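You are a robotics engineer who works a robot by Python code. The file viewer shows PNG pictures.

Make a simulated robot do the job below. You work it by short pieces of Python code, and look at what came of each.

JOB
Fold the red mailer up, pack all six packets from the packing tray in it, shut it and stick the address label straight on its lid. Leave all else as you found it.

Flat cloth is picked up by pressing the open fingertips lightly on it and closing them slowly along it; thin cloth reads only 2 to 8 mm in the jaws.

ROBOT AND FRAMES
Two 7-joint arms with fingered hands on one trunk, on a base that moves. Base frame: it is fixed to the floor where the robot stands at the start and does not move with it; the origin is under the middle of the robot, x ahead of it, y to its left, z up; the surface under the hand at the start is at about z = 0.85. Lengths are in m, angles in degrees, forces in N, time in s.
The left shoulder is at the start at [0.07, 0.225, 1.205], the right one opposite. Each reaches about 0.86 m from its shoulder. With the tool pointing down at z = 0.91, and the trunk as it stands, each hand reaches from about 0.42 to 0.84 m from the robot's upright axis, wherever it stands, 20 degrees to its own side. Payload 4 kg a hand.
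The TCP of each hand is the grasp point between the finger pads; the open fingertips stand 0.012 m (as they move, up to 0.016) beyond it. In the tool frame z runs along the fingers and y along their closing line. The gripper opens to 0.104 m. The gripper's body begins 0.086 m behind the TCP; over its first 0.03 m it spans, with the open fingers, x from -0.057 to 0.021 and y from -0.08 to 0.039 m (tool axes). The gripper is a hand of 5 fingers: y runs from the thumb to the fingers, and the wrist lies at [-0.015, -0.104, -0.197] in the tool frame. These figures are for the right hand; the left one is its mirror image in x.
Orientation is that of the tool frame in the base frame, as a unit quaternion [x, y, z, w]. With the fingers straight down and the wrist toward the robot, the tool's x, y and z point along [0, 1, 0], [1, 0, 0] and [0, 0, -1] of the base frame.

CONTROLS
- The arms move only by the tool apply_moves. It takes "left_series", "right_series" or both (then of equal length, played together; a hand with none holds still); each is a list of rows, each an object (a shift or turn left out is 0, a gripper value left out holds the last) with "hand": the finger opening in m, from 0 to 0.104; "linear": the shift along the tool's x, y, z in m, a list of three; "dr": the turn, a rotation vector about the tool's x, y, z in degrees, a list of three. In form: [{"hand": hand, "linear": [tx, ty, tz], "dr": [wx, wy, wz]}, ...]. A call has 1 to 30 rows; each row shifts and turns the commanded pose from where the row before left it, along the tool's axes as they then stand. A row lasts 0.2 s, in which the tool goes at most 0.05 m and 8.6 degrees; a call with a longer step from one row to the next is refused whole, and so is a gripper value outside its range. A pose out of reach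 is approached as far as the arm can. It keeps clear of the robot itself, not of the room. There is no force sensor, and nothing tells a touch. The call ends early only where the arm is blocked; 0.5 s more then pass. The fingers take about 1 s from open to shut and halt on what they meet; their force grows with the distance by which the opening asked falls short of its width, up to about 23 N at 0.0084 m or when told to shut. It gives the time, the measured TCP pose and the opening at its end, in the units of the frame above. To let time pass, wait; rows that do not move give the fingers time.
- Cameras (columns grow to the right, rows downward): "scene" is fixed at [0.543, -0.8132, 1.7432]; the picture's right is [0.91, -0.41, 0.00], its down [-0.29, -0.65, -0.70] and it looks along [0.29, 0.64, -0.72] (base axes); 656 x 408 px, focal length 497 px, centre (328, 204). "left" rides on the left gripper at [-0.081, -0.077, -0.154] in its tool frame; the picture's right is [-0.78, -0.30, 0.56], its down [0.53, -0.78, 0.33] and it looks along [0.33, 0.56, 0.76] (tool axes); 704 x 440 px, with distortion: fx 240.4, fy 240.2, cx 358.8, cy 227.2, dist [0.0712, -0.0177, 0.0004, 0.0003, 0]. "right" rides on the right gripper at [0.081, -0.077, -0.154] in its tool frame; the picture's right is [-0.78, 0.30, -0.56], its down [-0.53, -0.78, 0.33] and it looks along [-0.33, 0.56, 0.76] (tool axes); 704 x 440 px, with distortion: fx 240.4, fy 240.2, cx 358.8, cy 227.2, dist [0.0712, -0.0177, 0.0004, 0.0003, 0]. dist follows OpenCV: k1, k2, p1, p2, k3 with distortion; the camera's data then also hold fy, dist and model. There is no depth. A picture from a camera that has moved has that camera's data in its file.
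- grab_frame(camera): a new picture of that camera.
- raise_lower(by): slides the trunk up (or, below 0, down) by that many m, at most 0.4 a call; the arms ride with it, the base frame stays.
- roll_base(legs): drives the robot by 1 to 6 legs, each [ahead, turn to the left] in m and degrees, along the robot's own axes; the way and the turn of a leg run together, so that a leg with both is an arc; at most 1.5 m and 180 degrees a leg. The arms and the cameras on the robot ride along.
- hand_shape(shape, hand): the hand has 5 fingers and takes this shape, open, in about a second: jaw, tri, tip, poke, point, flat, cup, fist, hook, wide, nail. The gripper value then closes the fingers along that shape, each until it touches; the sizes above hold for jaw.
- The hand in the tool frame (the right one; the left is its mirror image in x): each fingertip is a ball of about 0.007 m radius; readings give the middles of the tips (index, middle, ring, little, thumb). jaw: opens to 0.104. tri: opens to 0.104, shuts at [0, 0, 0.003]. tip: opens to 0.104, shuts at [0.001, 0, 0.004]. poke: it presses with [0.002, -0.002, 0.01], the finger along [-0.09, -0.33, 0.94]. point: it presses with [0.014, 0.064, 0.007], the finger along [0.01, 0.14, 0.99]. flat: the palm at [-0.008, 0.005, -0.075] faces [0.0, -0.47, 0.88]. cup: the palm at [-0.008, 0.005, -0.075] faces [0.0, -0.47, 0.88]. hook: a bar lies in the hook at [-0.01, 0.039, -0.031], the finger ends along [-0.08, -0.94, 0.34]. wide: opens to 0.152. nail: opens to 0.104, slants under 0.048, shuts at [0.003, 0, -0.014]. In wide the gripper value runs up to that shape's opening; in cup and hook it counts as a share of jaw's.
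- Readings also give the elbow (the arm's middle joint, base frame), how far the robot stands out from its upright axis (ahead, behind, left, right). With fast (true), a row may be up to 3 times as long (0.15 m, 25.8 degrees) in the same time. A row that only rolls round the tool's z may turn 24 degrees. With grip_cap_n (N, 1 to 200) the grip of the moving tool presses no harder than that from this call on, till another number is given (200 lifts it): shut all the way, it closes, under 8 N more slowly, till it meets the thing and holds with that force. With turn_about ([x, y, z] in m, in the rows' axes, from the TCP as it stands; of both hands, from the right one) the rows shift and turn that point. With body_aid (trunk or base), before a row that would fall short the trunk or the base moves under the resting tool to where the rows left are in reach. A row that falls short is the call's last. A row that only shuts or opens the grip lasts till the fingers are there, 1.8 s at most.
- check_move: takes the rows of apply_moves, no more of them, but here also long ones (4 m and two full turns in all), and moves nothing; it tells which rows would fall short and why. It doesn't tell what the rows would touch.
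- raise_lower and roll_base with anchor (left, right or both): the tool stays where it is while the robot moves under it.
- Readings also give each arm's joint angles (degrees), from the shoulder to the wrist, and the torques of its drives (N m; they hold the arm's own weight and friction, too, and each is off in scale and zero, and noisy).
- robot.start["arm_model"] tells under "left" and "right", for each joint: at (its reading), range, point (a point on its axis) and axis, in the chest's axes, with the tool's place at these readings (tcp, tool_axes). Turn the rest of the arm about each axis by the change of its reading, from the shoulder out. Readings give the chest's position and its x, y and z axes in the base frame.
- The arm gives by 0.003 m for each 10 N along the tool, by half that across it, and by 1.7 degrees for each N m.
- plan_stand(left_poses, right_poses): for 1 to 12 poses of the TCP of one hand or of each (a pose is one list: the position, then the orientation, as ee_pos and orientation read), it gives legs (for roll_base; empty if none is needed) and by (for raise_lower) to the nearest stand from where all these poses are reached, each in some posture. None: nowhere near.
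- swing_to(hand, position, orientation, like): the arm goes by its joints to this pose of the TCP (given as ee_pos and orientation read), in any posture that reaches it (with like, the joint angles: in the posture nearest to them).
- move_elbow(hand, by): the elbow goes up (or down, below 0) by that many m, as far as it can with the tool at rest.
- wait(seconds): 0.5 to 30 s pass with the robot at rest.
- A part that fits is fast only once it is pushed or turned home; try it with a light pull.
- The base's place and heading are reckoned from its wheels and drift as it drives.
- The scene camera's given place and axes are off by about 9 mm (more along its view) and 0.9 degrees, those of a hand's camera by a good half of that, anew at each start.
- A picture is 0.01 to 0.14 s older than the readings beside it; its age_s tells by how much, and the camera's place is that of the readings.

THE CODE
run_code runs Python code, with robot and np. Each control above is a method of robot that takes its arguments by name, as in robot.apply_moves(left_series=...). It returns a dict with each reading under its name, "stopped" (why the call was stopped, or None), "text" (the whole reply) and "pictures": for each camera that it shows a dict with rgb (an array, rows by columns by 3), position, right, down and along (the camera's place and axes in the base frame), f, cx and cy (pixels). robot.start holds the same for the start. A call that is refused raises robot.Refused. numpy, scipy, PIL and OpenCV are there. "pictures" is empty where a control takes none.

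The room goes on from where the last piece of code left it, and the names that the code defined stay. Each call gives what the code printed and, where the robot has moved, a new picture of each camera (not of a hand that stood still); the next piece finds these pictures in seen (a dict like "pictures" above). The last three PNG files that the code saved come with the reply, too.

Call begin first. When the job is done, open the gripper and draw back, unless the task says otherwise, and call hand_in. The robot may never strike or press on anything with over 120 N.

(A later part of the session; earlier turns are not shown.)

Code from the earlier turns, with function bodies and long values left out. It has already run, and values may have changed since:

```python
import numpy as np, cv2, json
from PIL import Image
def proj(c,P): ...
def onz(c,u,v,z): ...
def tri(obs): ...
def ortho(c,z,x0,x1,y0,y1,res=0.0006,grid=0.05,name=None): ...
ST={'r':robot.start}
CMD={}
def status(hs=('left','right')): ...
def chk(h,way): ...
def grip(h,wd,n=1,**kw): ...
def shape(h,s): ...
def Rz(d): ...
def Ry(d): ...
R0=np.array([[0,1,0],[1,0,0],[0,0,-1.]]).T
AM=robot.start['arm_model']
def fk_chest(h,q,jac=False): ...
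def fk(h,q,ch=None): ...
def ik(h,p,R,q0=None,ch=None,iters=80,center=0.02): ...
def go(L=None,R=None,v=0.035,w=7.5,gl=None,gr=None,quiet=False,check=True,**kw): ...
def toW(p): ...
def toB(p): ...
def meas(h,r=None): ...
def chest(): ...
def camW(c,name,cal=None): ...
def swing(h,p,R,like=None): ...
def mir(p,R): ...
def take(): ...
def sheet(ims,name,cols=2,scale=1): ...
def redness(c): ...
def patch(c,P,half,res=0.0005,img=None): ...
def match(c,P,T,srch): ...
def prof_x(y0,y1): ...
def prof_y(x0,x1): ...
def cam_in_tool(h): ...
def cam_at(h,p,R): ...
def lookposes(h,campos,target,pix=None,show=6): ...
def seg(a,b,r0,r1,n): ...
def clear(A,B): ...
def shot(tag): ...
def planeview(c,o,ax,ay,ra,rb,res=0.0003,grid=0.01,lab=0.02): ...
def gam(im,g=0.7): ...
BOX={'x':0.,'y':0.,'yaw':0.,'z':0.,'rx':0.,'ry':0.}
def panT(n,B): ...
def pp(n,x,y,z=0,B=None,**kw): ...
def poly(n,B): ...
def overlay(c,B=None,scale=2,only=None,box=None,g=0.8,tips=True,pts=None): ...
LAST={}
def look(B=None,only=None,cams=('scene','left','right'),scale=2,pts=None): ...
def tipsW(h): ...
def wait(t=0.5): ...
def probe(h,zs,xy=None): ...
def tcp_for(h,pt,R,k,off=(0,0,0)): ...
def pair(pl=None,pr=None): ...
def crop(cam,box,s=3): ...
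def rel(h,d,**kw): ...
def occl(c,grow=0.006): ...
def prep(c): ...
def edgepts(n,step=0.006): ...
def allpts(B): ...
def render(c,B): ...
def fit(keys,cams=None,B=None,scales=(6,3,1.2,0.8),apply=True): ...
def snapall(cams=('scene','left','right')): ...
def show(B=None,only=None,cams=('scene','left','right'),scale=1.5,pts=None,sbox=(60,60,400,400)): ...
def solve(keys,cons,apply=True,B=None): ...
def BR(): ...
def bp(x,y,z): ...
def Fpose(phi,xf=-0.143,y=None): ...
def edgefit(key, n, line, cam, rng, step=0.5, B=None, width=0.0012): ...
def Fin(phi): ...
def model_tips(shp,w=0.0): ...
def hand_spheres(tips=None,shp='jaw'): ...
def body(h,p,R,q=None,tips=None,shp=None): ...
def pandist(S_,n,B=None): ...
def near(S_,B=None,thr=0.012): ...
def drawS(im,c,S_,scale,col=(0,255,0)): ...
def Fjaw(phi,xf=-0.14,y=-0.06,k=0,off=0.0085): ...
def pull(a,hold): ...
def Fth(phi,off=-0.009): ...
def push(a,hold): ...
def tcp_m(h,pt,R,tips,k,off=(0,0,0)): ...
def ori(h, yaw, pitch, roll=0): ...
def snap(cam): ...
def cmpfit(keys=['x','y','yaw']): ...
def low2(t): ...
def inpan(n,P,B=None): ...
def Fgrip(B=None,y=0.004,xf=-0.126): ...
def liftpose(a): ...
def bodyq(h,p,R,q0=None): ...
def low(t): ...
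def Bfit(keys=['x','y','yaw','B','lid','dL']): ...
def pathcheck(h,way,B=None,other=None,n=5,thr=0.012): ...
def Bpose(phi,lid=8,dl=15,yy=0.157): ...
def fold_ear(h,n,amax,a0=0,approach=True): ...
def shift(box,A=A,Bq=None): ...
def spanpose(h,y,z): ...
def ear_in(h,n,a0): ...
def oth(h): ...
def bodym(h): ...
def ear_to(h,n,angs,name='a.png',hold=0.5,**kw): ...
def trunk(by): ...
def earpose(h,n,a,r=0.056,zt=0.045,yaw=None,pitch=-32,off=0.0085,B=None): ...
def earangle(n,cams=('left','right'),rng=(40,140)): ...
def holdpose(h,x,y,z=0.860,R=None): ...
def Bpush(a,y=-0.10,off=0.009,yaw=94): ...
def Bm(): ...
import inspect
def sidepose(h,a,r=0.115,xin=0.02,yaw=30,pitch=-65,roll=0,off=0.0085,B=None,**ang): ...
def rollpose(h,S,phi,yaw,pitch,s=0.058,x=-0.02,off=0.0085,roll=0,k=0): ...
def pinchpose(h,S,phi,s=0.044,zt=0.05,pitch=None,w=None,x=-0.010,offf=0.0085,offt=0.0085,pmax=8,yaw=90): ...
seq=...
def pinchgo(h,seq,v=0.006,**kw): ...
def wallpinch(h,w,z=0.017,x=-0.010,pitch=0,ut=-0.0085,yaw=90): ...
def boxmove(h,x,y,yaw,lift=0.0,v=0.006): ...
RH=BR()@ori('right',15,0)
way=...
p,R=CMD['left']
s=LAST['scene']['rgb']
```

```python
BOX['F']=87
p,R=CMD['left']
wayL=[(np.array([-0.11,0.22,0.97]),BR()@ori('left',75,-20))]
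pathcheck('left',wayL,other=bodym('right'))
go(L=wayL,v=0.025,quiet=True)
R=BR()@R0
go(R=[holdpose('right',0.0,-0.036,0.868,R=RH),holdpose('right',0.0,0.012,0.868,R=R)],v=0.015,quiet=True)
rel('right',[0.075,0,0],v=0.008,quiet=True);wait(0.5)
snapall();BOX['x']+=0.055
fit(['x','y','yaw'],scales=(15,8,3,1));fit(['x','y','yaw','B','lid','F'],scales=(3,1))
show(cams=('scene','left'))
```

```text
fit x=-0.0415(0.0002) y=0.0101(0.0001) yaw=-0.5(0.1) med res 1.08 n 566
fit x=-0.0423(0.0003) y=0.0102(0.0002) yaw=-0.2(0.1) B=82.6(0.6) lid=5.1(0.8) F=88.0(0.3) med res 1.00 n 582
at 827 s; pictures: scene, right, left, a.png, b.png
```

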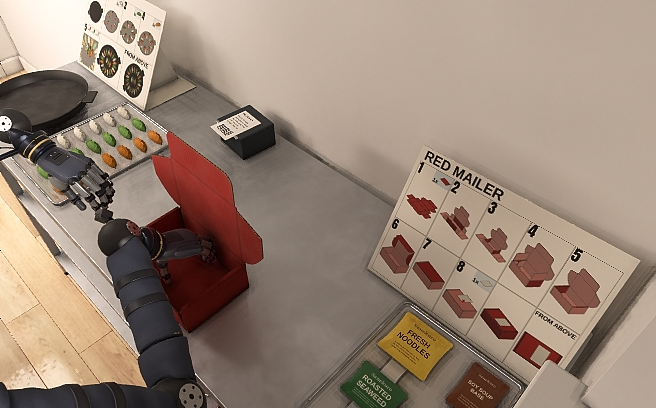

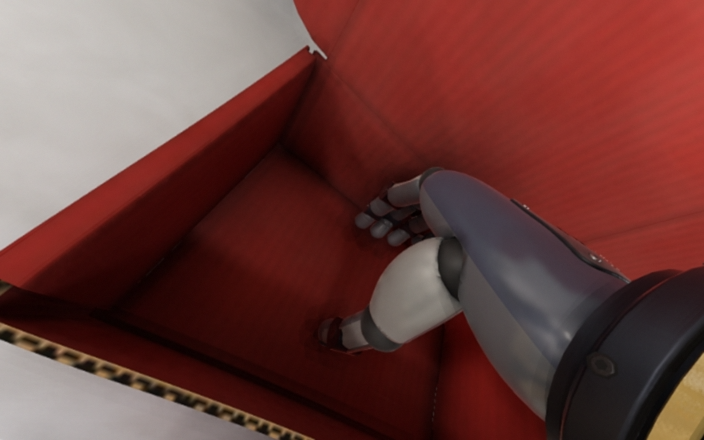

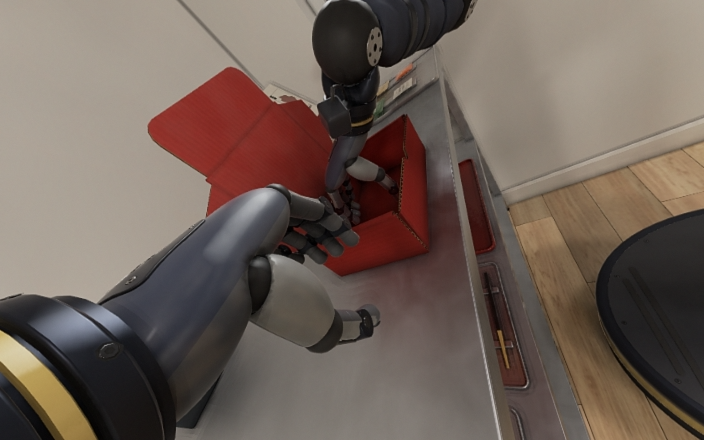

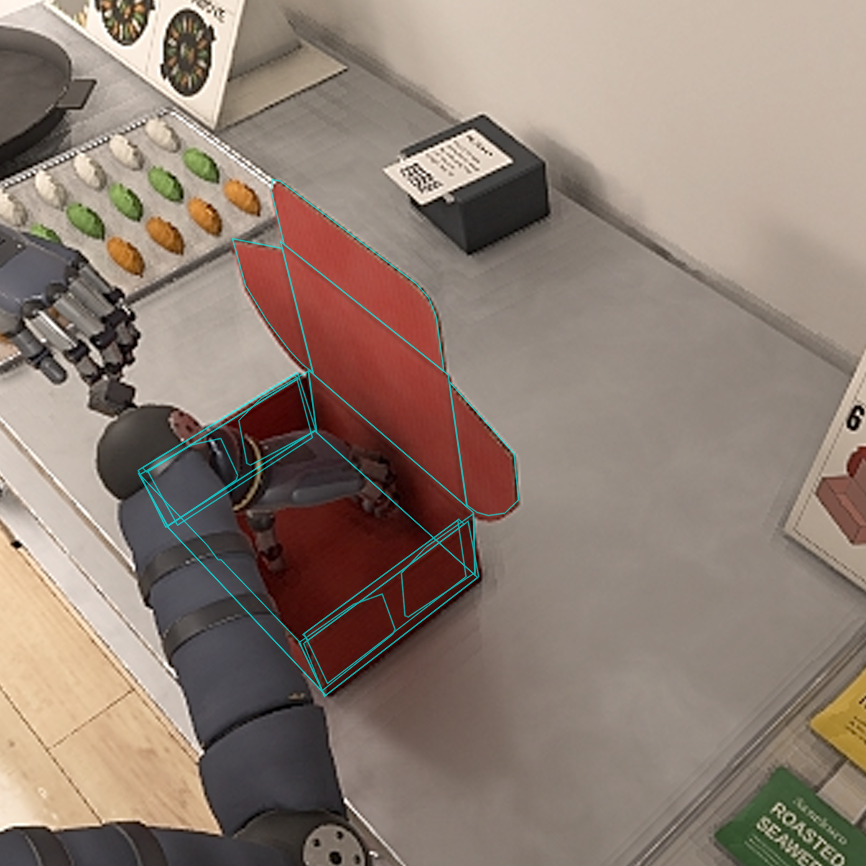

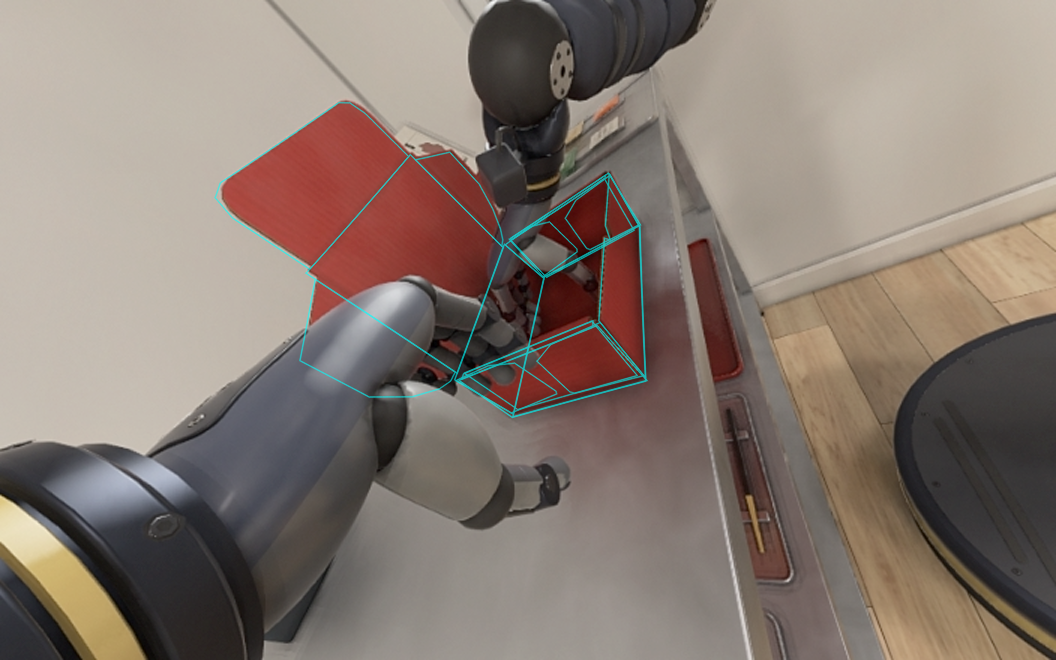

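```python
BOX.update(B=85,lid=2.5)
p,R=CMD['right']
way=[(p+[-0.018,0,0.0],R),(p+[-0.022,0,0.11],R),(np.array([-0.05,-0.15,0.99]),ori('right',10,0)),(np.array([-0.04,-0.33,1.0]),ori('right',10,5))]
pathcheck('right',way[1:],thr=0.006,other=bodym('left'))
go(R=way,v=0.03);wait(0.5)
snapall();fit(['x','y','yaw','B','lid','F'],scales=(3,1))
print(toW(ST['r']['right_elbow']) if 'right_elbow' in ST['r'] else [k for k in ST['r']])
V1=LAST['right']
Image.fromarray(cv2.resize(V1['rgb'],None,fx=2,fy=2,interpolation=cv2.INTER_CUBIC)).save('a.png')
Image.fromarray(cv2.resize(LAST['left']['rgb'],None,fx=2,fy=2,interpolation=cv2.INTER_CUBIC)).save('b.png')
```

```text
right pos [-0.0401 -0.3303  0.9992] err mm [-0.1 -0.3 -0.8] ang 0.5 w 0.0759 wide q [38.1, 68.9, -30.1, 115.9, 65.8, -76.4, 25.1]
fit x=-0.0423(0.0002) y=0.0069(0.0002) yaw=-0.3(0.1) B=85.7(0.4) lid=0.9(0.6) F=87.3(0.5) med res 0.65 n 725
[-0.3819 -0.5218  1.1231]
at 832 s; pictures: scene, right, a.png, b.png
```

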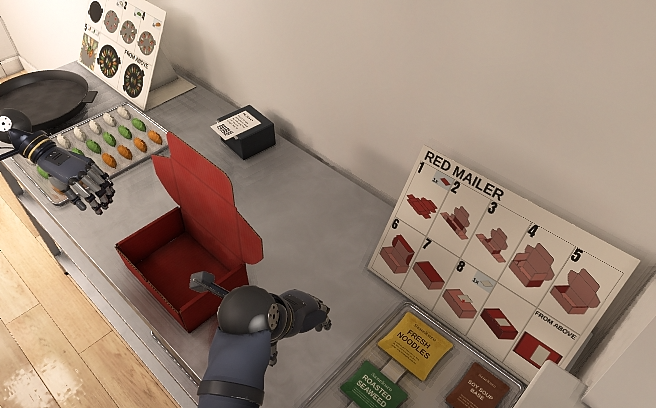

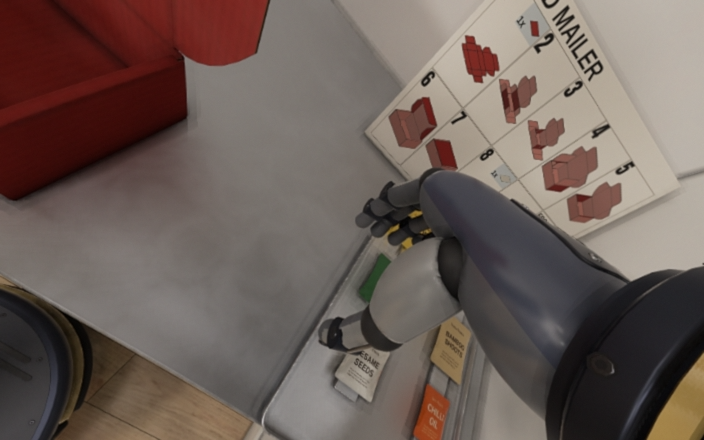

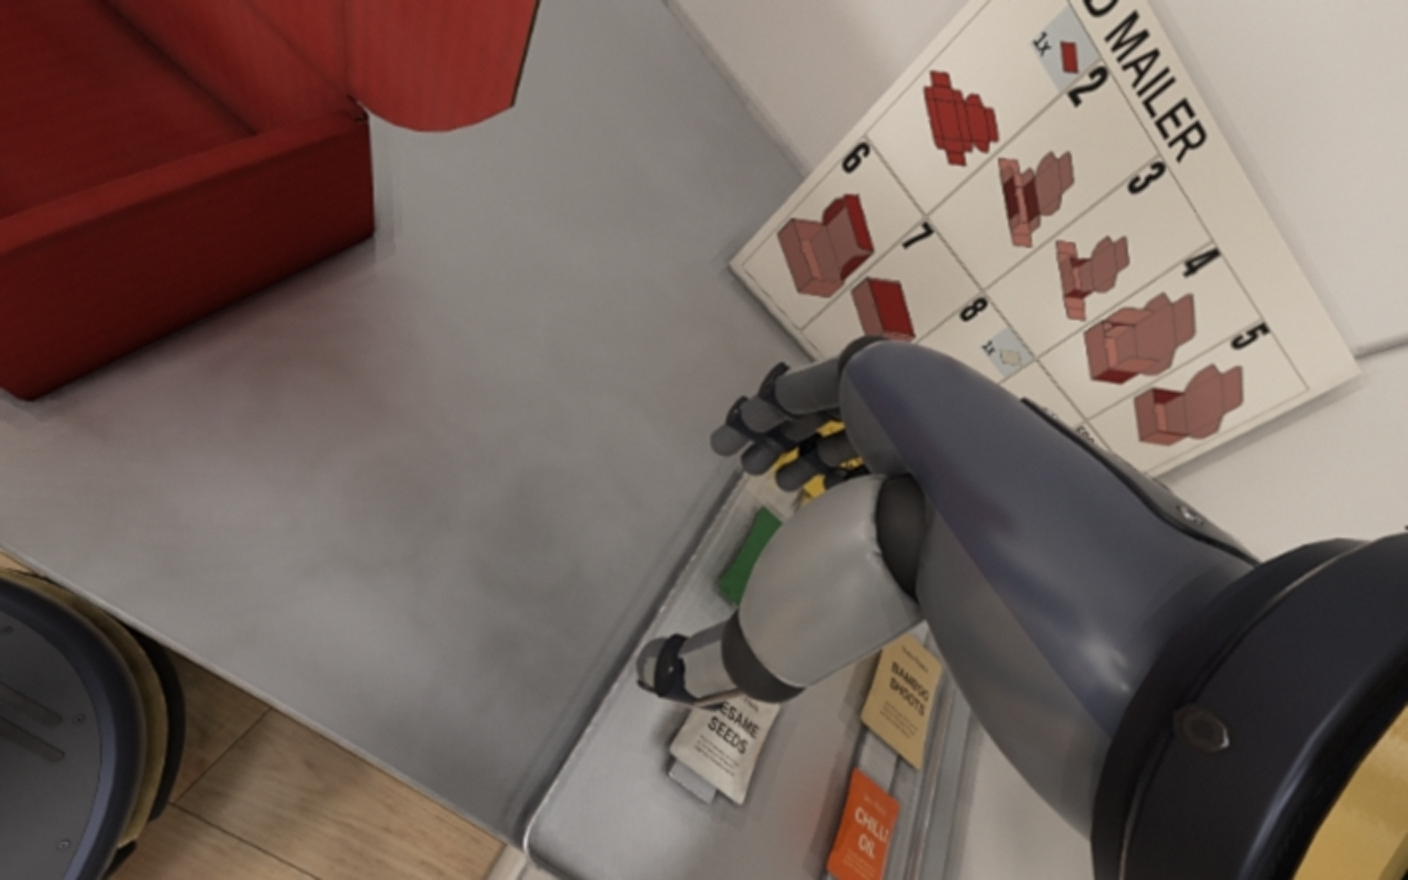

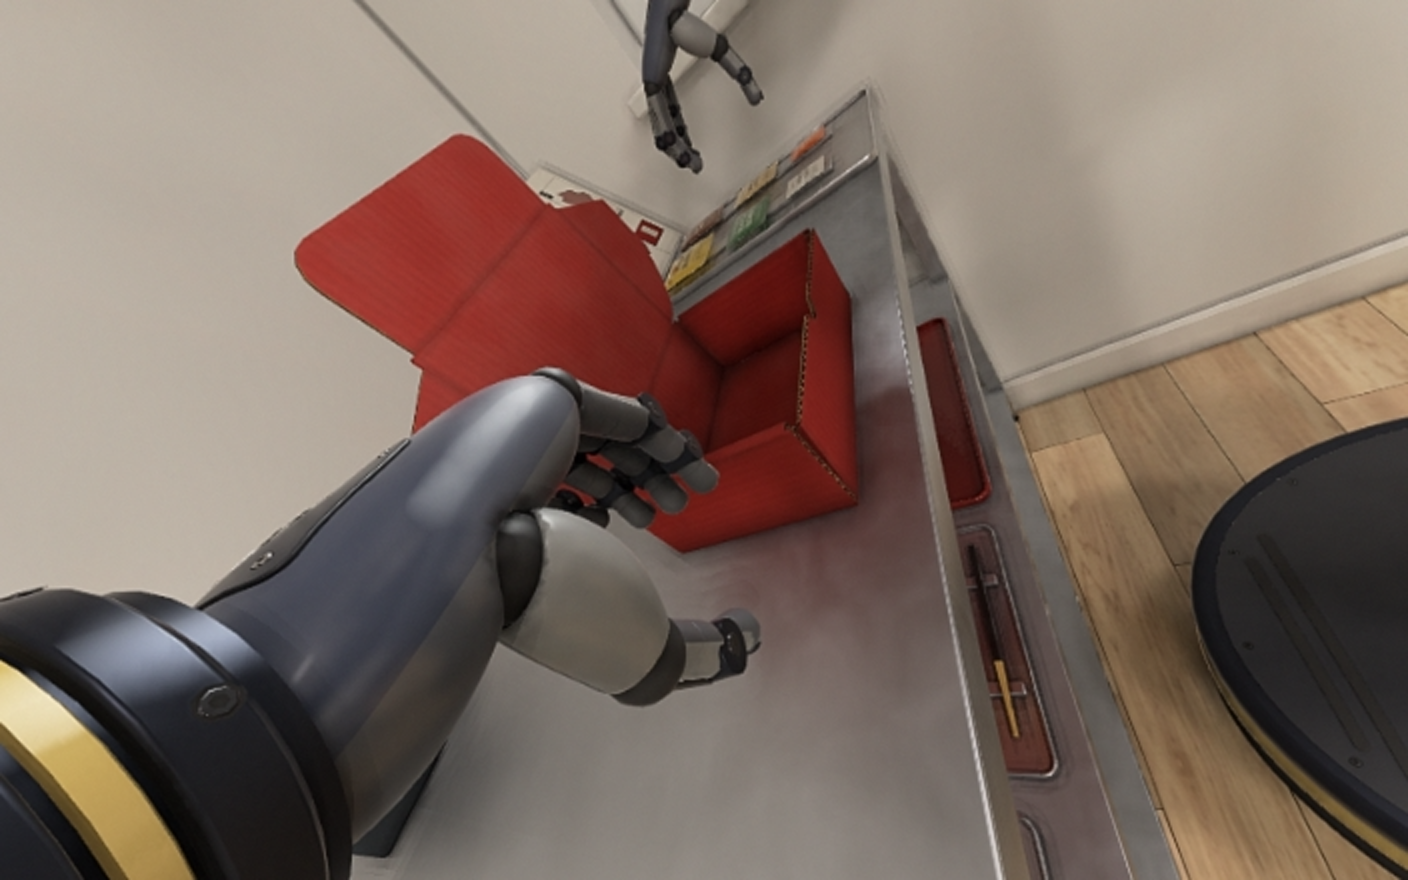

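```python
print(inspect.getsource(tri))
cl,cs=LAST['left'],LAST['scene']
print(tri([(cs,548,360),(cl,630/2,103/2)]))
print(tri([(cs,548,360),(cl,640/2,117/2)]))
for uv in [(1020/2,415/2),(1400/2,277/2)]: print('baseboard',onz(cl,*uv,0.0))
print('counter corner',onz(cl,870/2,85/2,0.849))
Image.fromarray(cv2.resize(cl['rgb'][0:130,260:460],None,fx=5,fy=5,interpolation=cv2.INTER_CUBIC)).save('a.png')
Image.fromarray(cv2.resize(cs['rgb'][230:408,480:656],None,fx=5,fy=5,interpolation=cv2.INTER_CUBIC)).save('b.png')
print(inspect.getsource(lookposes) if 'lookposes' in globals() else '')
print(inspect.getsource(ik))
```

```text
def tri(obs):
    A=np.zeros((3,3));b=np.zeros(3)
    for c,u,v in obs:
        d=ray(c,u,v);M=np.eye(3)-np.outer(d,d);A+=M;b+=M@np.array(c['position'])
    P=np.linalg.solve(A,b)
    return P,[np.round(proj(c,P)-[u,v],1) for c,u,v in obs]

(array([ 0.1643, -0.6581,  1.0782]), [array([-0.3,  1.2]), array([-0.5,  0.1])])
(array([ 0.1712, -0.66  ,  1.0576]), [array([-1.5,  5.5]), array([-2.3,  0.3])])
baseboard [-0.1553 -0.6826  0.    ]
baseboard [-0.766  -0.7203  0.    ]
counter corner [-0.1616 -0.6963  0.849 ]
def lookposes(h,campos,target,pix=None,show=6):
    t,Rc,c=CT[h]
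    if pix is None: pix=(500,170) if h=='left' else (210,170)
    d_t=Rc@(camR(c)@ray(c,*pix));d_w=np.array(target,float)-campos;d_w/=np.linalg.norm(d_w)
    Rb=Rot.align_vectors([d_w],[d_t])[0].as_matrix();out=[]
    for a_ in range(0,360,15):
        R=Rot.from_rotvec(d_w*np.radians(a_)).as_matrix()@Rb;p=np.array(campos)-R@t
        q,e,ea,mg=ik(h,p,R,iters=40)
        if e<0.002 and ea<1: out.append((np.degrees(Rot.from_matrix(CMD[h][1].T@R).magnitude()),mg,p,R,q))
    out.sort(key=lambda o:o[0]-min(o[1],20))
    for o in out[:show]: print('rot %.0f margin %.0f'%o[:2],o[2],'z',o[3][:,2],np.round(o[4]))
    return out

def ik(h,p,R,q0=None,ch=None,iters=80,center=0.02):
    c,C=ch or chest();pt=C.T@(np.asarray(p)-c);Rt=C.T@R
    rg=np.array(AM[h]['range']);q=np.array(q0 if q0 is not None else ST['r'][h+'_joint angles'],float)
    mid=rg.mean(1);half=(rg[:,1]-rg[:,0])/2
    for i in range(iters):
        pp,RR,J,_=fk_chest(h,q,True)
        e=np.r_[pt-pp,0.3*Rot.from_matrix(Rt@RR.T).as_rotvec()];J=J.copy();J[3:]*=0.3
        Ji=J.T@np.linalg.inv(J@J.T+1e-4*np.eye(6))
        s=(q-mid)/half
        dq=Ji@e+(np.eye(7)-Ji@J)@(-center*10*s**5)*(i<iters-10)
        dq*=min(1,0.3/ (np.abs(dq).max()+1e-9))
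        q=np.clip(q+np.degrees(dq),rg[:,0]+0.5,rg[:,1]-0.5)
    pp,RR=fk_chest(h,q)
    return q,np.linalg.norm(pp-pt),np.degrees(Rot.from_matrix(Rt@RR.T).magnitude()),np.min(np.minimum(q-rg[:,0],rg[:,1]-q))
at 832 s; pictures: a.png, b.png
```

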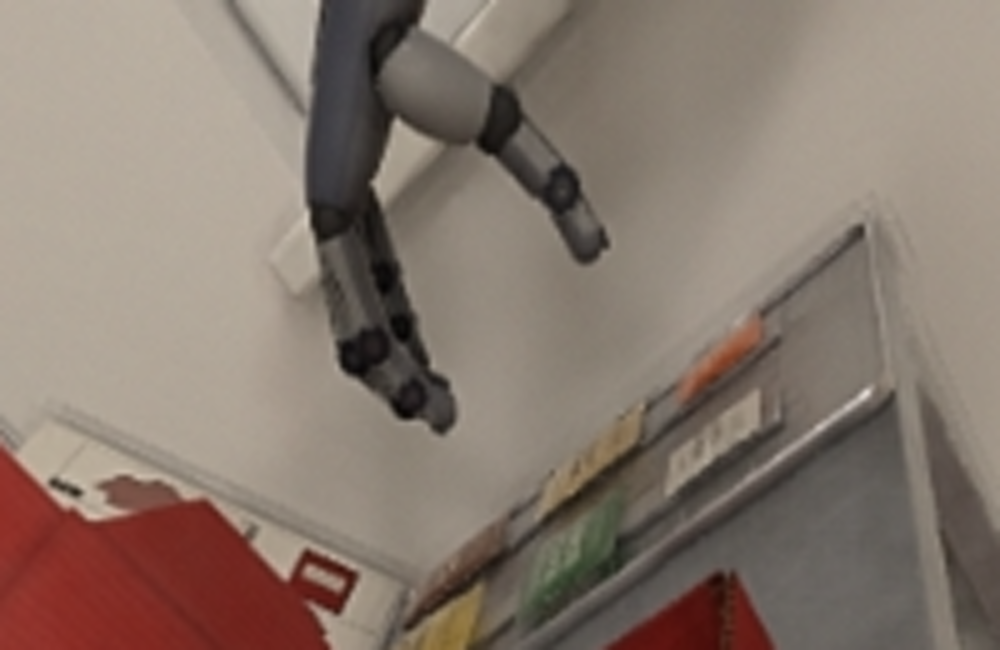

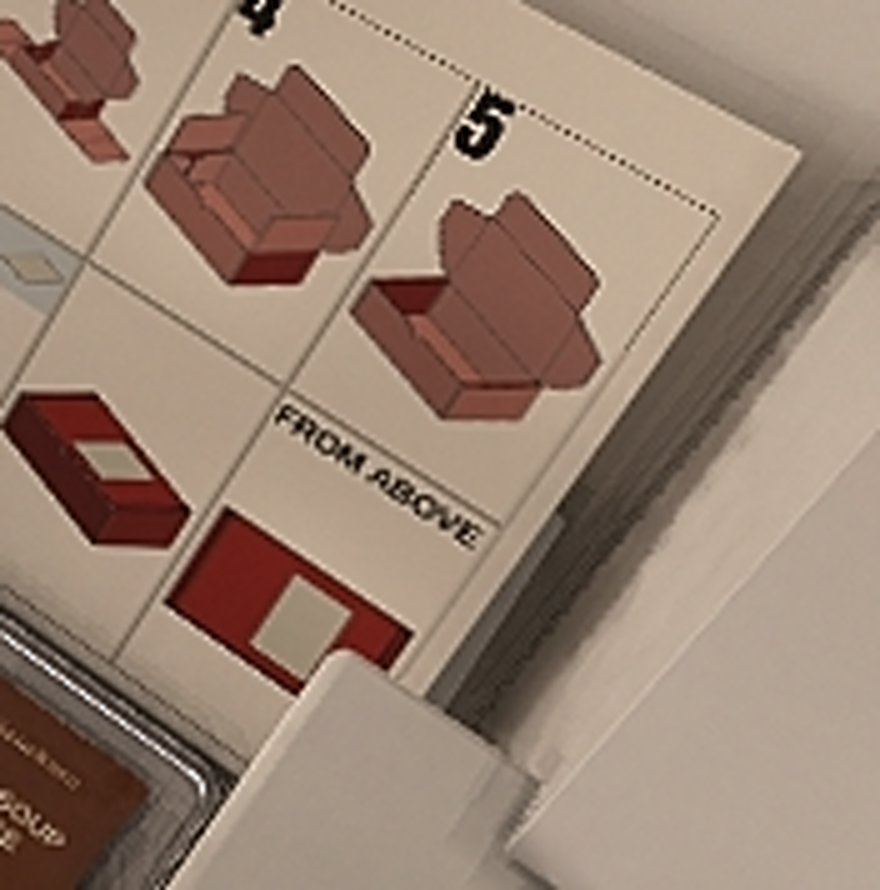

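```python
def room(S):
    # smallest clearance of spheres S to right wall, sill, card, tray stuff
    w=(S[:,1]-S[:,3]+0.700).min()
    d=np.c_[np.maximum(S[:,0]-0.17,0),np.maximum(S[:,1]+0.655,0),np.maximum(np.maximum(1.045-S[:,2],S[:,2]-1.085),0)]
    sill=(np.linalg.norm(d,axis=1)-S[:,3]).min()
    n=np.array([-0.9,0,0.43]);m=(S[:,1]-S[:,3]<-0.265)&(S[:,2]-S[:,3]<1.15)
    card=(((S[:,:3]-[0.245,0,0.849])@n)-S[:,3])[m].min() if m.any() else 1
    m=(S[:,0]+S[:,3]>-0.161)&(S[:,1]-S[:,3]<-0.37)
    tray=(S[:,2]-S[:,3]-0.885)[m].min() if m.any() else 1
    return 'wall %.3f sill %.3f card %.3f tray %.3f'%(w,sill,card,tray),min(w,sill,card)
for p,R in [((-0.10,-0.44,1.0),ori('right',-35,8)),((-0.12,-0.42,1.02),ori('right',-50,15)),((-0.08,-0.44,1.0),ori('right',-30,15,-20)),((0.02,-0.40,0.98),ori('right',-50,-10))]:
    p=np.array(p);q,e,ea,mg=ik('right',p,R,iters=80);S=body('right',p,R,q)
    c=cam_at('right',p,R)
    print(p,'%.3f %.0f'%(e,mg),np.round(q),room(S)[0]);print('   ',[tuple(np.round(proj(c,np.array(P_))).astype(int)) for P_ in [(0.17,-0.45,0.875),(0.04,-0.45,0.875),(-0.07,-0.45,0.875),(0.17,-0.59,0.875),(-0.07,-0.59,0.875)]])
```

```text
[-0.1  -0.44  1.  ] 0.000 24 [ 28.  89. -29. 120.  62. -78.  67.] wall 0.096 sill 0.106 card 0.330 tray 0.098
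    [(np.int64(290), np.int64(79)), (np.int64(299), np.int64(168)), (np.int64(308), np.int64(252)), (np.int64(373), np.int64(105)), (np.int64(395), np.int64(245))]
[-0.12 -0.42  1.02] 0.000 21 [ 53.  85. -47. 121.  69. -94.  81.] wall 0.097 sill 0.102 card 0.361 tray 0.112
    [(np.int64(251), np.int64(40)), (np.int64(286), np.int64(142)), (np.int64(313), np.int64(222)), (np.int64(347), np.int64(49)), (np.int64(393), np.int64(198))]
[-0.08 -0.44  1.  ] 0.000 17 [ 85.  73. -85. 109.  60. -98.  59.] wall 0.114 sill 0.118 card 0.310 tray 0.092
    [(np.int64(305), np.int64(23)), (np.int64(296), np.int64(143)), (np.int64(287), np.int64(239)), (np.int64(385), np.int64(86)), (np.int64(369), np.int64(241))]
[ 0.02 -0.4   0.98] 0.000 21 [ 62.  62. -66. 109.  31. -94.  90.] wall 0.139 sill 0.104 card 0.224 tray 0.077
    [(np.int64(279), np.int64(181)), (np.int64(323), np.int64(271)), (np.int64(365), np.int64(362)), (np.int64(351), np.int64(178)), (np.int64(423), np.int64(307))]
at 832 s; pictures: none, as the robot has not moved
```

```python
go(R=(np.array([-0.07,-0.38,1.0]),ori('right',-15,8)),v=0.03,quiet=True);print(room(bodym('right'))[0])
go(R=(np.array([-0.10,-0.44,1.0]),ori('right',-35,8)),v=0.025);wait(0.5);print(room(bodym('right'))[0])
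V2=snap('right');V2=LAST['right']
go(R=(np.array([0.0,-0.42,0.98]),ori('right',-45,-5)),v=0.025);wait(0.5);print(room(bodym('right'))[0])
snap('right');V3=LAST['right']
Image.fromarray(cv2.resize(V2['rgb'],None,fx=2,fy=2,interpolation=cv2.INTER_CUBIC)).save('a.png')
Image.fromarray(cv2.resize(V3['rgb'],None,fx=2,fy=2,interpolation=cv2.INTER_CUBIC)).save('b.png')
```

```text
wall 0.107 sill 0.079 card 0.301 tray 0.097
right pos [-0.102  -0.4391  0.999 ] err mm [-2.   0.9 -1. ] ang 0.2 w 0.0759 wide q [26.4, 90.0, -27.4, 120.1, 63.1, -76.9, 67.4]
wall 0.096 sill 0.110 card 0.331 tray 0.096
right pos [-0.0002 -0.42    0.9777] err mm [-0.2  0.  -2.3] ang 0.3 w 0.0759 wide q [38.1, 61.9, -33.9, 110.9, 30.9, -93.6, 72.6]
wall 0.138 sill 0.093 card 0.237 tray 0.079
at 837 s; pictures: scene, right, a.png, b.png
```

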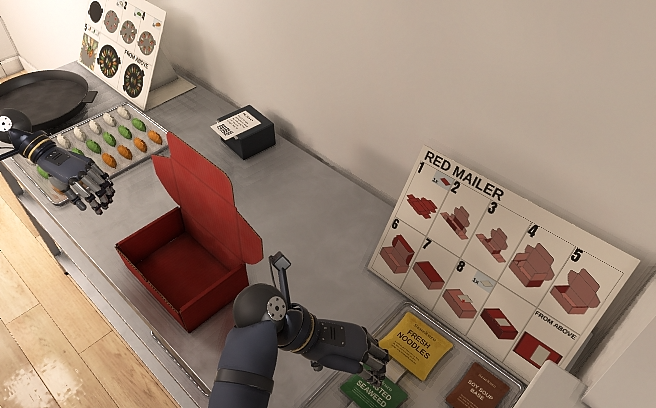

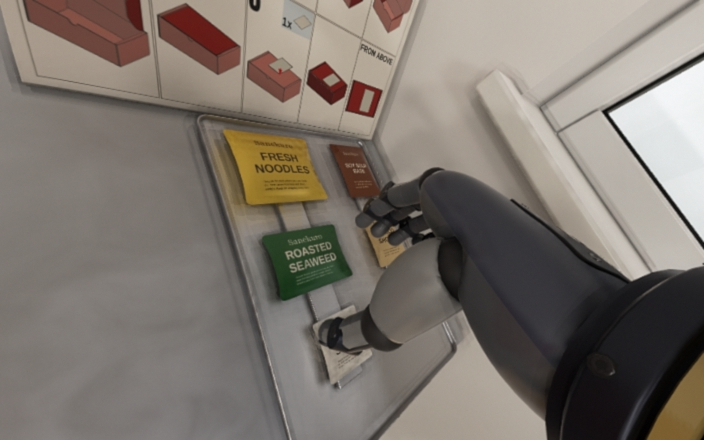

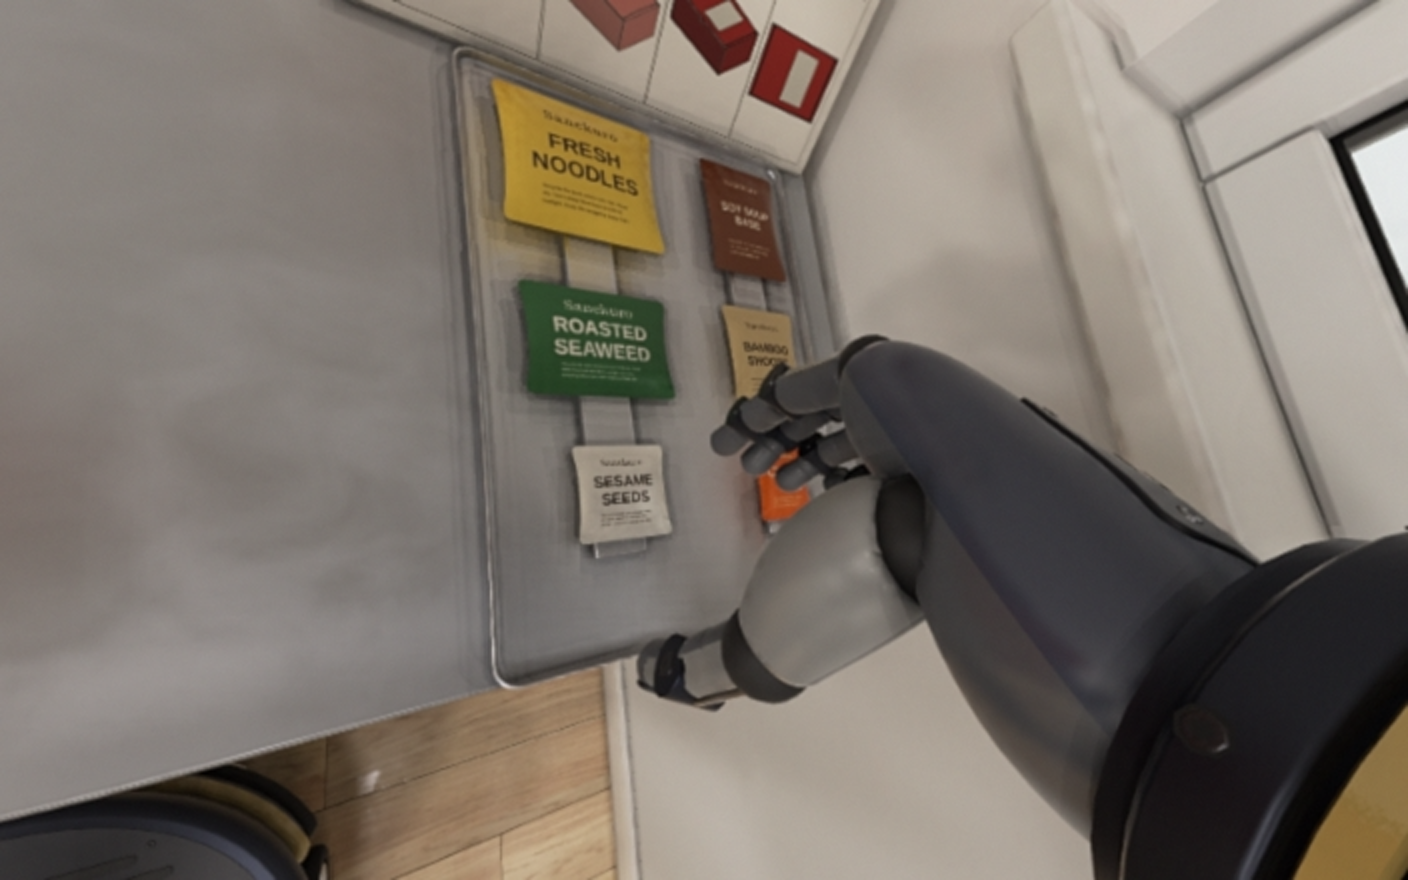

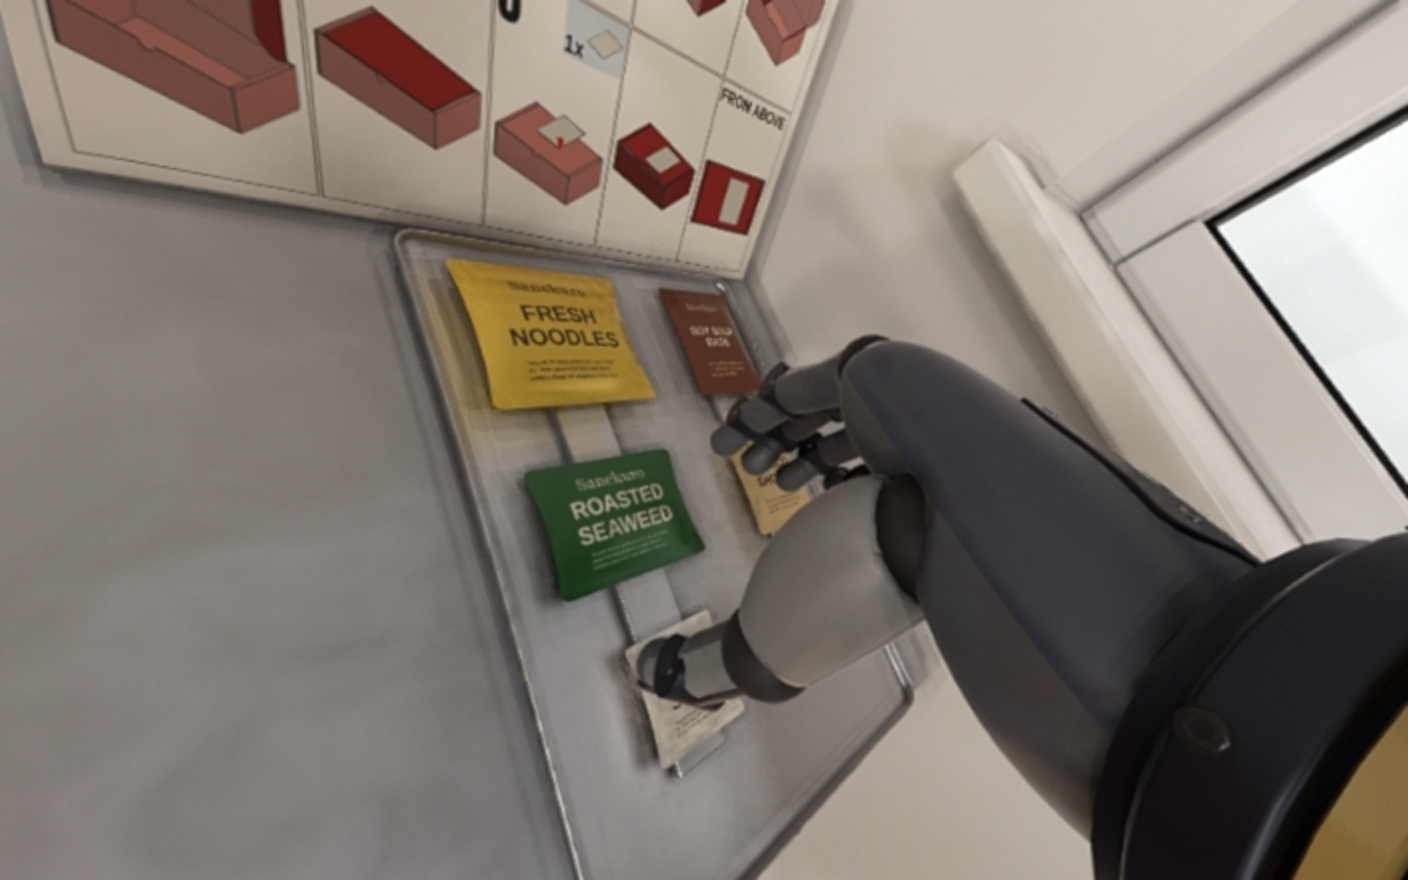

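```python
PK2={'noodle':[(492,80),(650,135),(663,253),(505,219)],'weed':[(518,281),(662,302),(674,399),(527,393)],'sesame':[(572,446),(661,445),(671,533),(581,545)],'soy':[(699,158),(769,180),None,(713,271)]}
PK3={'noodle':[(447,260),(610,278),(655,398),(497,409)],'weed':[(525,471),(666,449),(705,548),(564,601)],'sesame':[(624,651),(707,610),(745,708),(665,767)],'soy':[(659,289),(723,293),None,(703,394)]}
for n in PK2:
    for a,b in zip(PK2[n],PK3[n]):
        if a: print(n,*tri([(V2,a[0]/2-0.25,a[1]/2-0.25),(V3,b[0]/2-0.25,b[1]/2-0.25)]))
print('rail',tri([(V2,595/2,557/2),(V3,678/2,776/2)]),tri([(V2,647/2,551/2),(V3,724/2,743/2)]))
print('scene noodle FL',tri([(V2,246,40),(V3,223.5,130),(LAST['scene'],340+275/4,140+688/4)]))
ims=[np.array(ortho(c,0.874,-0.18,0.28,-0.70,-0.34,res=0.0006,grid=0.05)) for c in (V1,V2,V3)]
Image.fromarray(np.concatenate(ims,1)).save('a.png')
```

```text
noodle [ 0.2025 -0.3974  0.8769] [array([ 0., -0.]), array([-0.,  0.])]
noodle [ 0.2096 -0.5064  0.8734] [array([-0.2,  0.4]), array([ 0.2, -0.4])]
noodle [ 0.1087 -0.5024  0.8766] [array([-0.4,  0.5]), array([ 0.4, -0.5])]
noodle [ 0.1085 -0.3985  0.8751] [array([ 0.1, -0.1]), array([-0.1,  0.1])]
weed [ 0.0731 -0.4047  0.8685] [array([ 0.5, -0.4]), array([-0.5,  0.5])]
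weed [ 0.0725 -0.4992  0.8718] [array([-0.4,  0.4]), array([ 0.4, -0.5])]
weed [ 0.0015 -0.5022  0.8677] [array([ 0., -0.]), array([-0. ,  0.1])]
weed [ 0.0009 -0.405   0.8668] [array([ 0.3, -0.2]), array([-0.3,  0.3])]
sesame [-0.0334 -0.4268  0.8703] [array([-0.5,  0.3]), array([ 0.4, -0.6])]
sesame [-0.0333 -0.4859  0.87  ] [array([-0.5,  0.4]), array([ 0.4, -0.6])]
sesame [-0.0919 -0.4874  0.8683] [array([-0.,  0.]), array([ 0., -0.])]
sesame [-0.0924 -0.4294  0.8675] [array([ 0.3, -0.3]), array([-0.3,  0.5])]
soy [ 0.2047 -0.5485  0.8738] [array([-0.2,  0.3]), array([ 0.2, -0.3])]
soy [ 0.2084 -0.6209  0.8737] [array([-0.1,  0.1]), array([ 0.1, -0.1])]
soy [ 0.1107 -0.5513  0.8695] [array([ 0.6, -0.7]), array([-0.5,  0.8])]
rail (array([-0.1011, -0.4381,  0.8625]), [array([-0.3,  0.2]), array([ 0.2, -0.4])]) (array([-0.1021, -0.4715,  0.862 ]), [array([-0.7,  0.5]), array([ 0.5, -0.9])])
scene noodle FL (array([ 0.2169, -0.4021,  0.8623]), [array([1.6, 1.5]), array([-1.4, -1.3]), array([-0.4, -0. ])])
at 837 s; pictures: a.png
```

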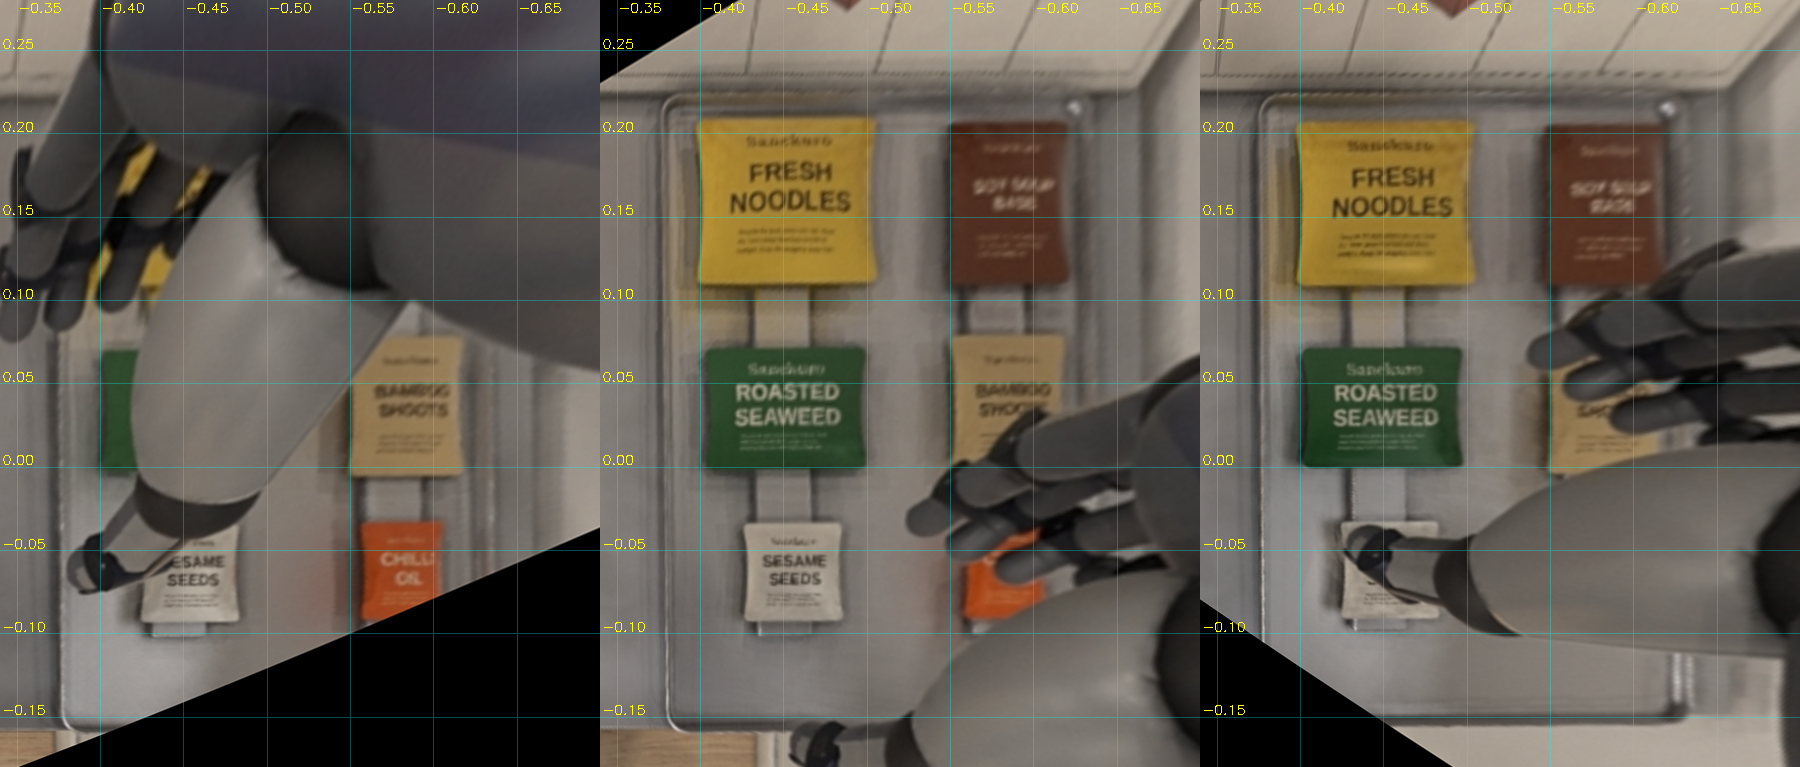

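```python
PK={'sesame':dict(x=-0.0627,y=-0.4574,a=0.059,b=0.059,t=0.013),'weed':dict(x=0.037,y=-0.453,a=0.072,b=0.096,t=0.012),'noodle':dict(x=0.158,y=-0.451,a=0.098,b=0.106,t=0.025),
    'chili':dict(x=-0.063,y=-0.584,a=0.060,b=0.048,t=0.012),'bamboo':dict(x=0.037,y=-0.587,a=0.085,b=0.068,t=0.016),'soy':dict(x=0.159,y=-0.586,a=0.097,b=0.071,t=0.019)}
print(np.array(AM['right']['range']));print([k for k in ST['r'] if 'right' not in k and 'left' not in k]);
for k in ST['r']:
    if 'stand' in k or 'base' in k or 'chest' in k: print(k,ST['r'][k])
pt=fk_chest('right',ST['r']['right_joint angles'],True)[3];print('upper',np.linalg.norm(pt[3]-pt[1]),'fore',np.linalg.norm(pt[5]-pt[3]))
c0,C0=chest()
for dz,turn,fw in [(0,0,0),(-0.1,0,0),(-0.1,0,0.02),(-0.08,12,0.02)]:
    ax=np.array([-0.533,0.013,0]);ch=(Rz(turn)@(c0-ax)+ax+[fw,0,dz],Rz(turn)@C0)
    print(dz,turn,fw)
    for n,k in PK.items():
        p=np.array([k['x'],k['y']+0.003,0.873]);R=ori('right',0,0,-8 if k['y']<-0.5 else 0)
        q,e,ea,mg=ik('right',p,R,ch=ch,iters=100)
        P=fk_chest('right',q,True)[3];el=ch[0]+ch[1]@P[3];wr=ch[0]+ch[1]@P[5]
        print('  ',n,'%.3f %.0f'%(e,mg),np.round(q),np.round(el,2),np.round(wr,3))
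```

```text
[[ -66.  170.]
 [ -23.  147.]
 [-147.  147.]
 [   2.  144.]
 [-164.  164.]
 [-115.  115.]
 [-172.  172.]]
['stopped', 'text', 'time_s', 'robot x, y, heading', 'stands out', 'chest position', 'chest axes', 'pictures']
stands out [0.592, 0.27, 0.618, 0.59]
chest position [0.0835, -0.2758, 1.2148]
chest axes [[0.9285, 0.3715, -0.0001], [-0.3715, 0.9285, 0.0], [0.0001, 0.0001, 1.0]]
upper 0.3305841046235346 fore 0.31064474993212154
0 0 0
   sesame 0.000 39 [ 15.  85. -37. 105.  60. -36.  31.] [-0.45 -0.54  1.18] [-0.167 -0.469  1.07 ]
   weed 0.000 58 [ 35.  65. -41.  86.  61. -50.  15.] [-0.37 -0.51  1.1 ] [-0.067 -0.465  1.07 ]
   noodle 0.000 49 [ 55.  42. -44.  51.  60. -53.  -4.] [-0.26 -0.43  1.08] [ 0.054 -0.463  1.07 ]
   chili 0.000 55 [ 14.  88. -37.  89.  76. -30.   4.] [-0.45 -0.54  1.19] [-0.167 -0.568  1.07 ]
   bamboo 0.000 65 [ 37.  65. -37.  67.  69. -47. -10.] [-0.37 -0.51  1.11] [-0.067 -0.571  1.07 ]
   soy 0.019 0 [ 74.  32. -43.   2.  72. -44. -48.] [-0.19 -0.38  1.15] [ 0.056 -0.556  1.076]
-0.1 0 0
   sesame 0.000 33 [ 19.  94. -30. 111.  74. -43.  26.] [-0.46 -0.54  1.13] [-0.167 -0.469  1.07 ]
   weed 0.000 52 [ 46.  70. -41.  92.  67. -61.  16.] [-0.37 -0.52  1.04] [-0.067 -0.465  1.07 ]
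   noodle 0.000 52 [ 65.  47. -47.  58.  62. -63.   1.] [-0.25 -0.45  1.03] [ 0.054 -0.463  1.07 ]
   chili 0.000 50 [ 22.  96. -36.  94.  86. -39.   2.] [-0.47 -0.54  1.14] [-0.167 -0.568  1.07 ]
   bamboo 0.000 56 [ 46.  70. -37.  73.  70. -59.  -8.] [-0.37 -0.52  1.04] [-0.067 -0.571  1.07 ]
   soy 0.000 23 [ 74.  41. -39.  25.  59. -58. -30.] [-0.22 -0.43  1.06] [ 0.055 -0.57   1.07 ]
-0.1 0 0.02
   sesame 0.000 30 [ 19. 100. -35. 114.  75. -37.  29.] [-0.45 -0.54  1.17] [-0.167 -0.469  1.07 ]
   weed 0.000 48 [ 41.  73. -39.  96.  67. -60.  18.] [-0.37 -0.53  1.05] [-0.067 -0.465  1.07 ]
   noodle 0.000 52 [ 62.  51. -47.  65.  63. -63.   4.] [-0.25 -0.47  1.02] [ 0.054 -0.463  1.07 ]
   chili 0.000 46 [ 26. 101. -44.  97.  89. -35.   2.] [-0.46 -0.54  1.17] [-0.167 -0.568  1.07 ]
   bamboo 0.000 58 [ 41.  74. -34.  78.  72. -57.  -6.] [-0.37 -0.53  1.05] [-0.067 -0.571  1.07 ]
   soy 0.000 37 [ 68.  48. -41.  39.  61. -60. -23.] [-0.23 -0.45  1.04] [ 0.055 -0.57   1.07 ]
-0.08 12 0.02
   sesame 0.000 24 [ 15. 123. -59. 118.  63.  -8.  51.] [-0.38 -0.48  1.3 ] [-0.167 -0.469  1.07 ]
   weed 0.000 42 [ 19. 103. -43. 102.  81. -30.  26.] [-0.35 -0.51  1.2 ] [-0.067 -0.465  1.07 ]
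   noodle 0.000 58 [ 40.  71. -34.  75.  69. -57.   8.] [-0.26 -0.48  1.06] [ 0.054 -0.463  1.07 ]
   chili 0.000 22 [  0. 125. -61.  99.  47.   9.  66.] [-0.34 -0.47  1.31] [-0.167 -0.568  1.07 ]
   bamboo 0.000 46 [ 34. 101. -57.  83.  98. -31.  -6.] [-0.35 -0.52  1.18] [-0.067 -0.571  1.07 ]
   soy 0.000 49 [ 46.  68. -30.  51.  70. -57. -19.] [-0.24 -0.47  1.06] [ 0.055 -0.57   1.07 ]
at 837 s; pictures: none, as the robot has not moved
```

```python
print('rim FL',tri([(V2,459/2,52/2),(V3,402/2,235/2)]))
go(L=(np.array([-0.09,0.27,1.02]),ori('left',70,-5)),R=(np.array([0.02,-0.42,0.98]),ori('right',-10,0)),v=0.025,quiet=True)
trunk(-0.10)
shape('right','tri');wait(0.5);print(ST['r']['right_fingertips'],ST['r']['right_gripper_width'])
k=PK['noodle']
way=[(np.array([k['x']-0.001,k['y']+0.002,0.925]),R0)]
chk('right',way+[(way[0][0]-[0,0,0.05],R0)])
go(R=way,v=0.025);wait(0.5);print(room(bodym('right'))[0])
snapall();V4=LAST['right']
def pkcorn(k,z=None):
    z=k.get('z',0.8625+k['t']/2) if z is None else z;Rk=Rz(k.get('yaw',0))
    return [np.array([k['x'],k['y'],z])+Rk@[sx*k['a']/2,sy*k['b']/2,0] for sx,sy in [(1,1),(1,-1),(-1,-1),(-1,1)]]
Image.fromarray(overlay(V4,scale=2,only=[],pts=pkcorn(k)+list(tipsW('right')))).save('a.png')
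Image.fromarray(np.array(ortho(V4,0.875,0.05,0.27,-0.56,-0.36,res=0.0003,grid=0.02))).save('b.png')
```

```text
rim FL (array([ 0.2211, -0.3812,  0.8703]), [array([ 0.1, -0.1]), array([-0.1,  0.1])])
None [-0.533   0.0131  1.1167]
right tri [[0.0088, 0.058, 0.0037], [-0.0088, 0.0594, 0.0036], [-0.0247, -0.0087, -0.0519], [-0.0359, -0.0092, -0.0557], [0.0006, -0.0592, 0.0017]] 0.0989 None
[[0.0088, 0.058, 0.0037], [-0.0088, 0.0594, 0.0036], [-0.0244, -0.0076, -0.0541], [-0.0356, -0.0084, -0.0609], [0.0006, -0.0592, 0.0017]] 0.0985
every row is in reach
right fingertips at the last pose, as now bent (base frame): [[0.948, -0.403, 0.873], [0.956, -0.42, 0.872], [0.902, -0.459, 0.931], [0.904, -0.47, 0.938], [0.844, -0.457, 0.874]]
right pos [ 0.1578 -0.4496  0.9269] err mm [ 0.8 -0.6  1.9] ang 0.4 w 0.0985 tri q [66.3, 44.6, -36.5, 58.5, 55.6, -72.7, -1.4]
wall 0.190 sill 0.149 card 0.050 tray 0.031
at 847 s; pictures: scene, right, left, a.png, b.png
```

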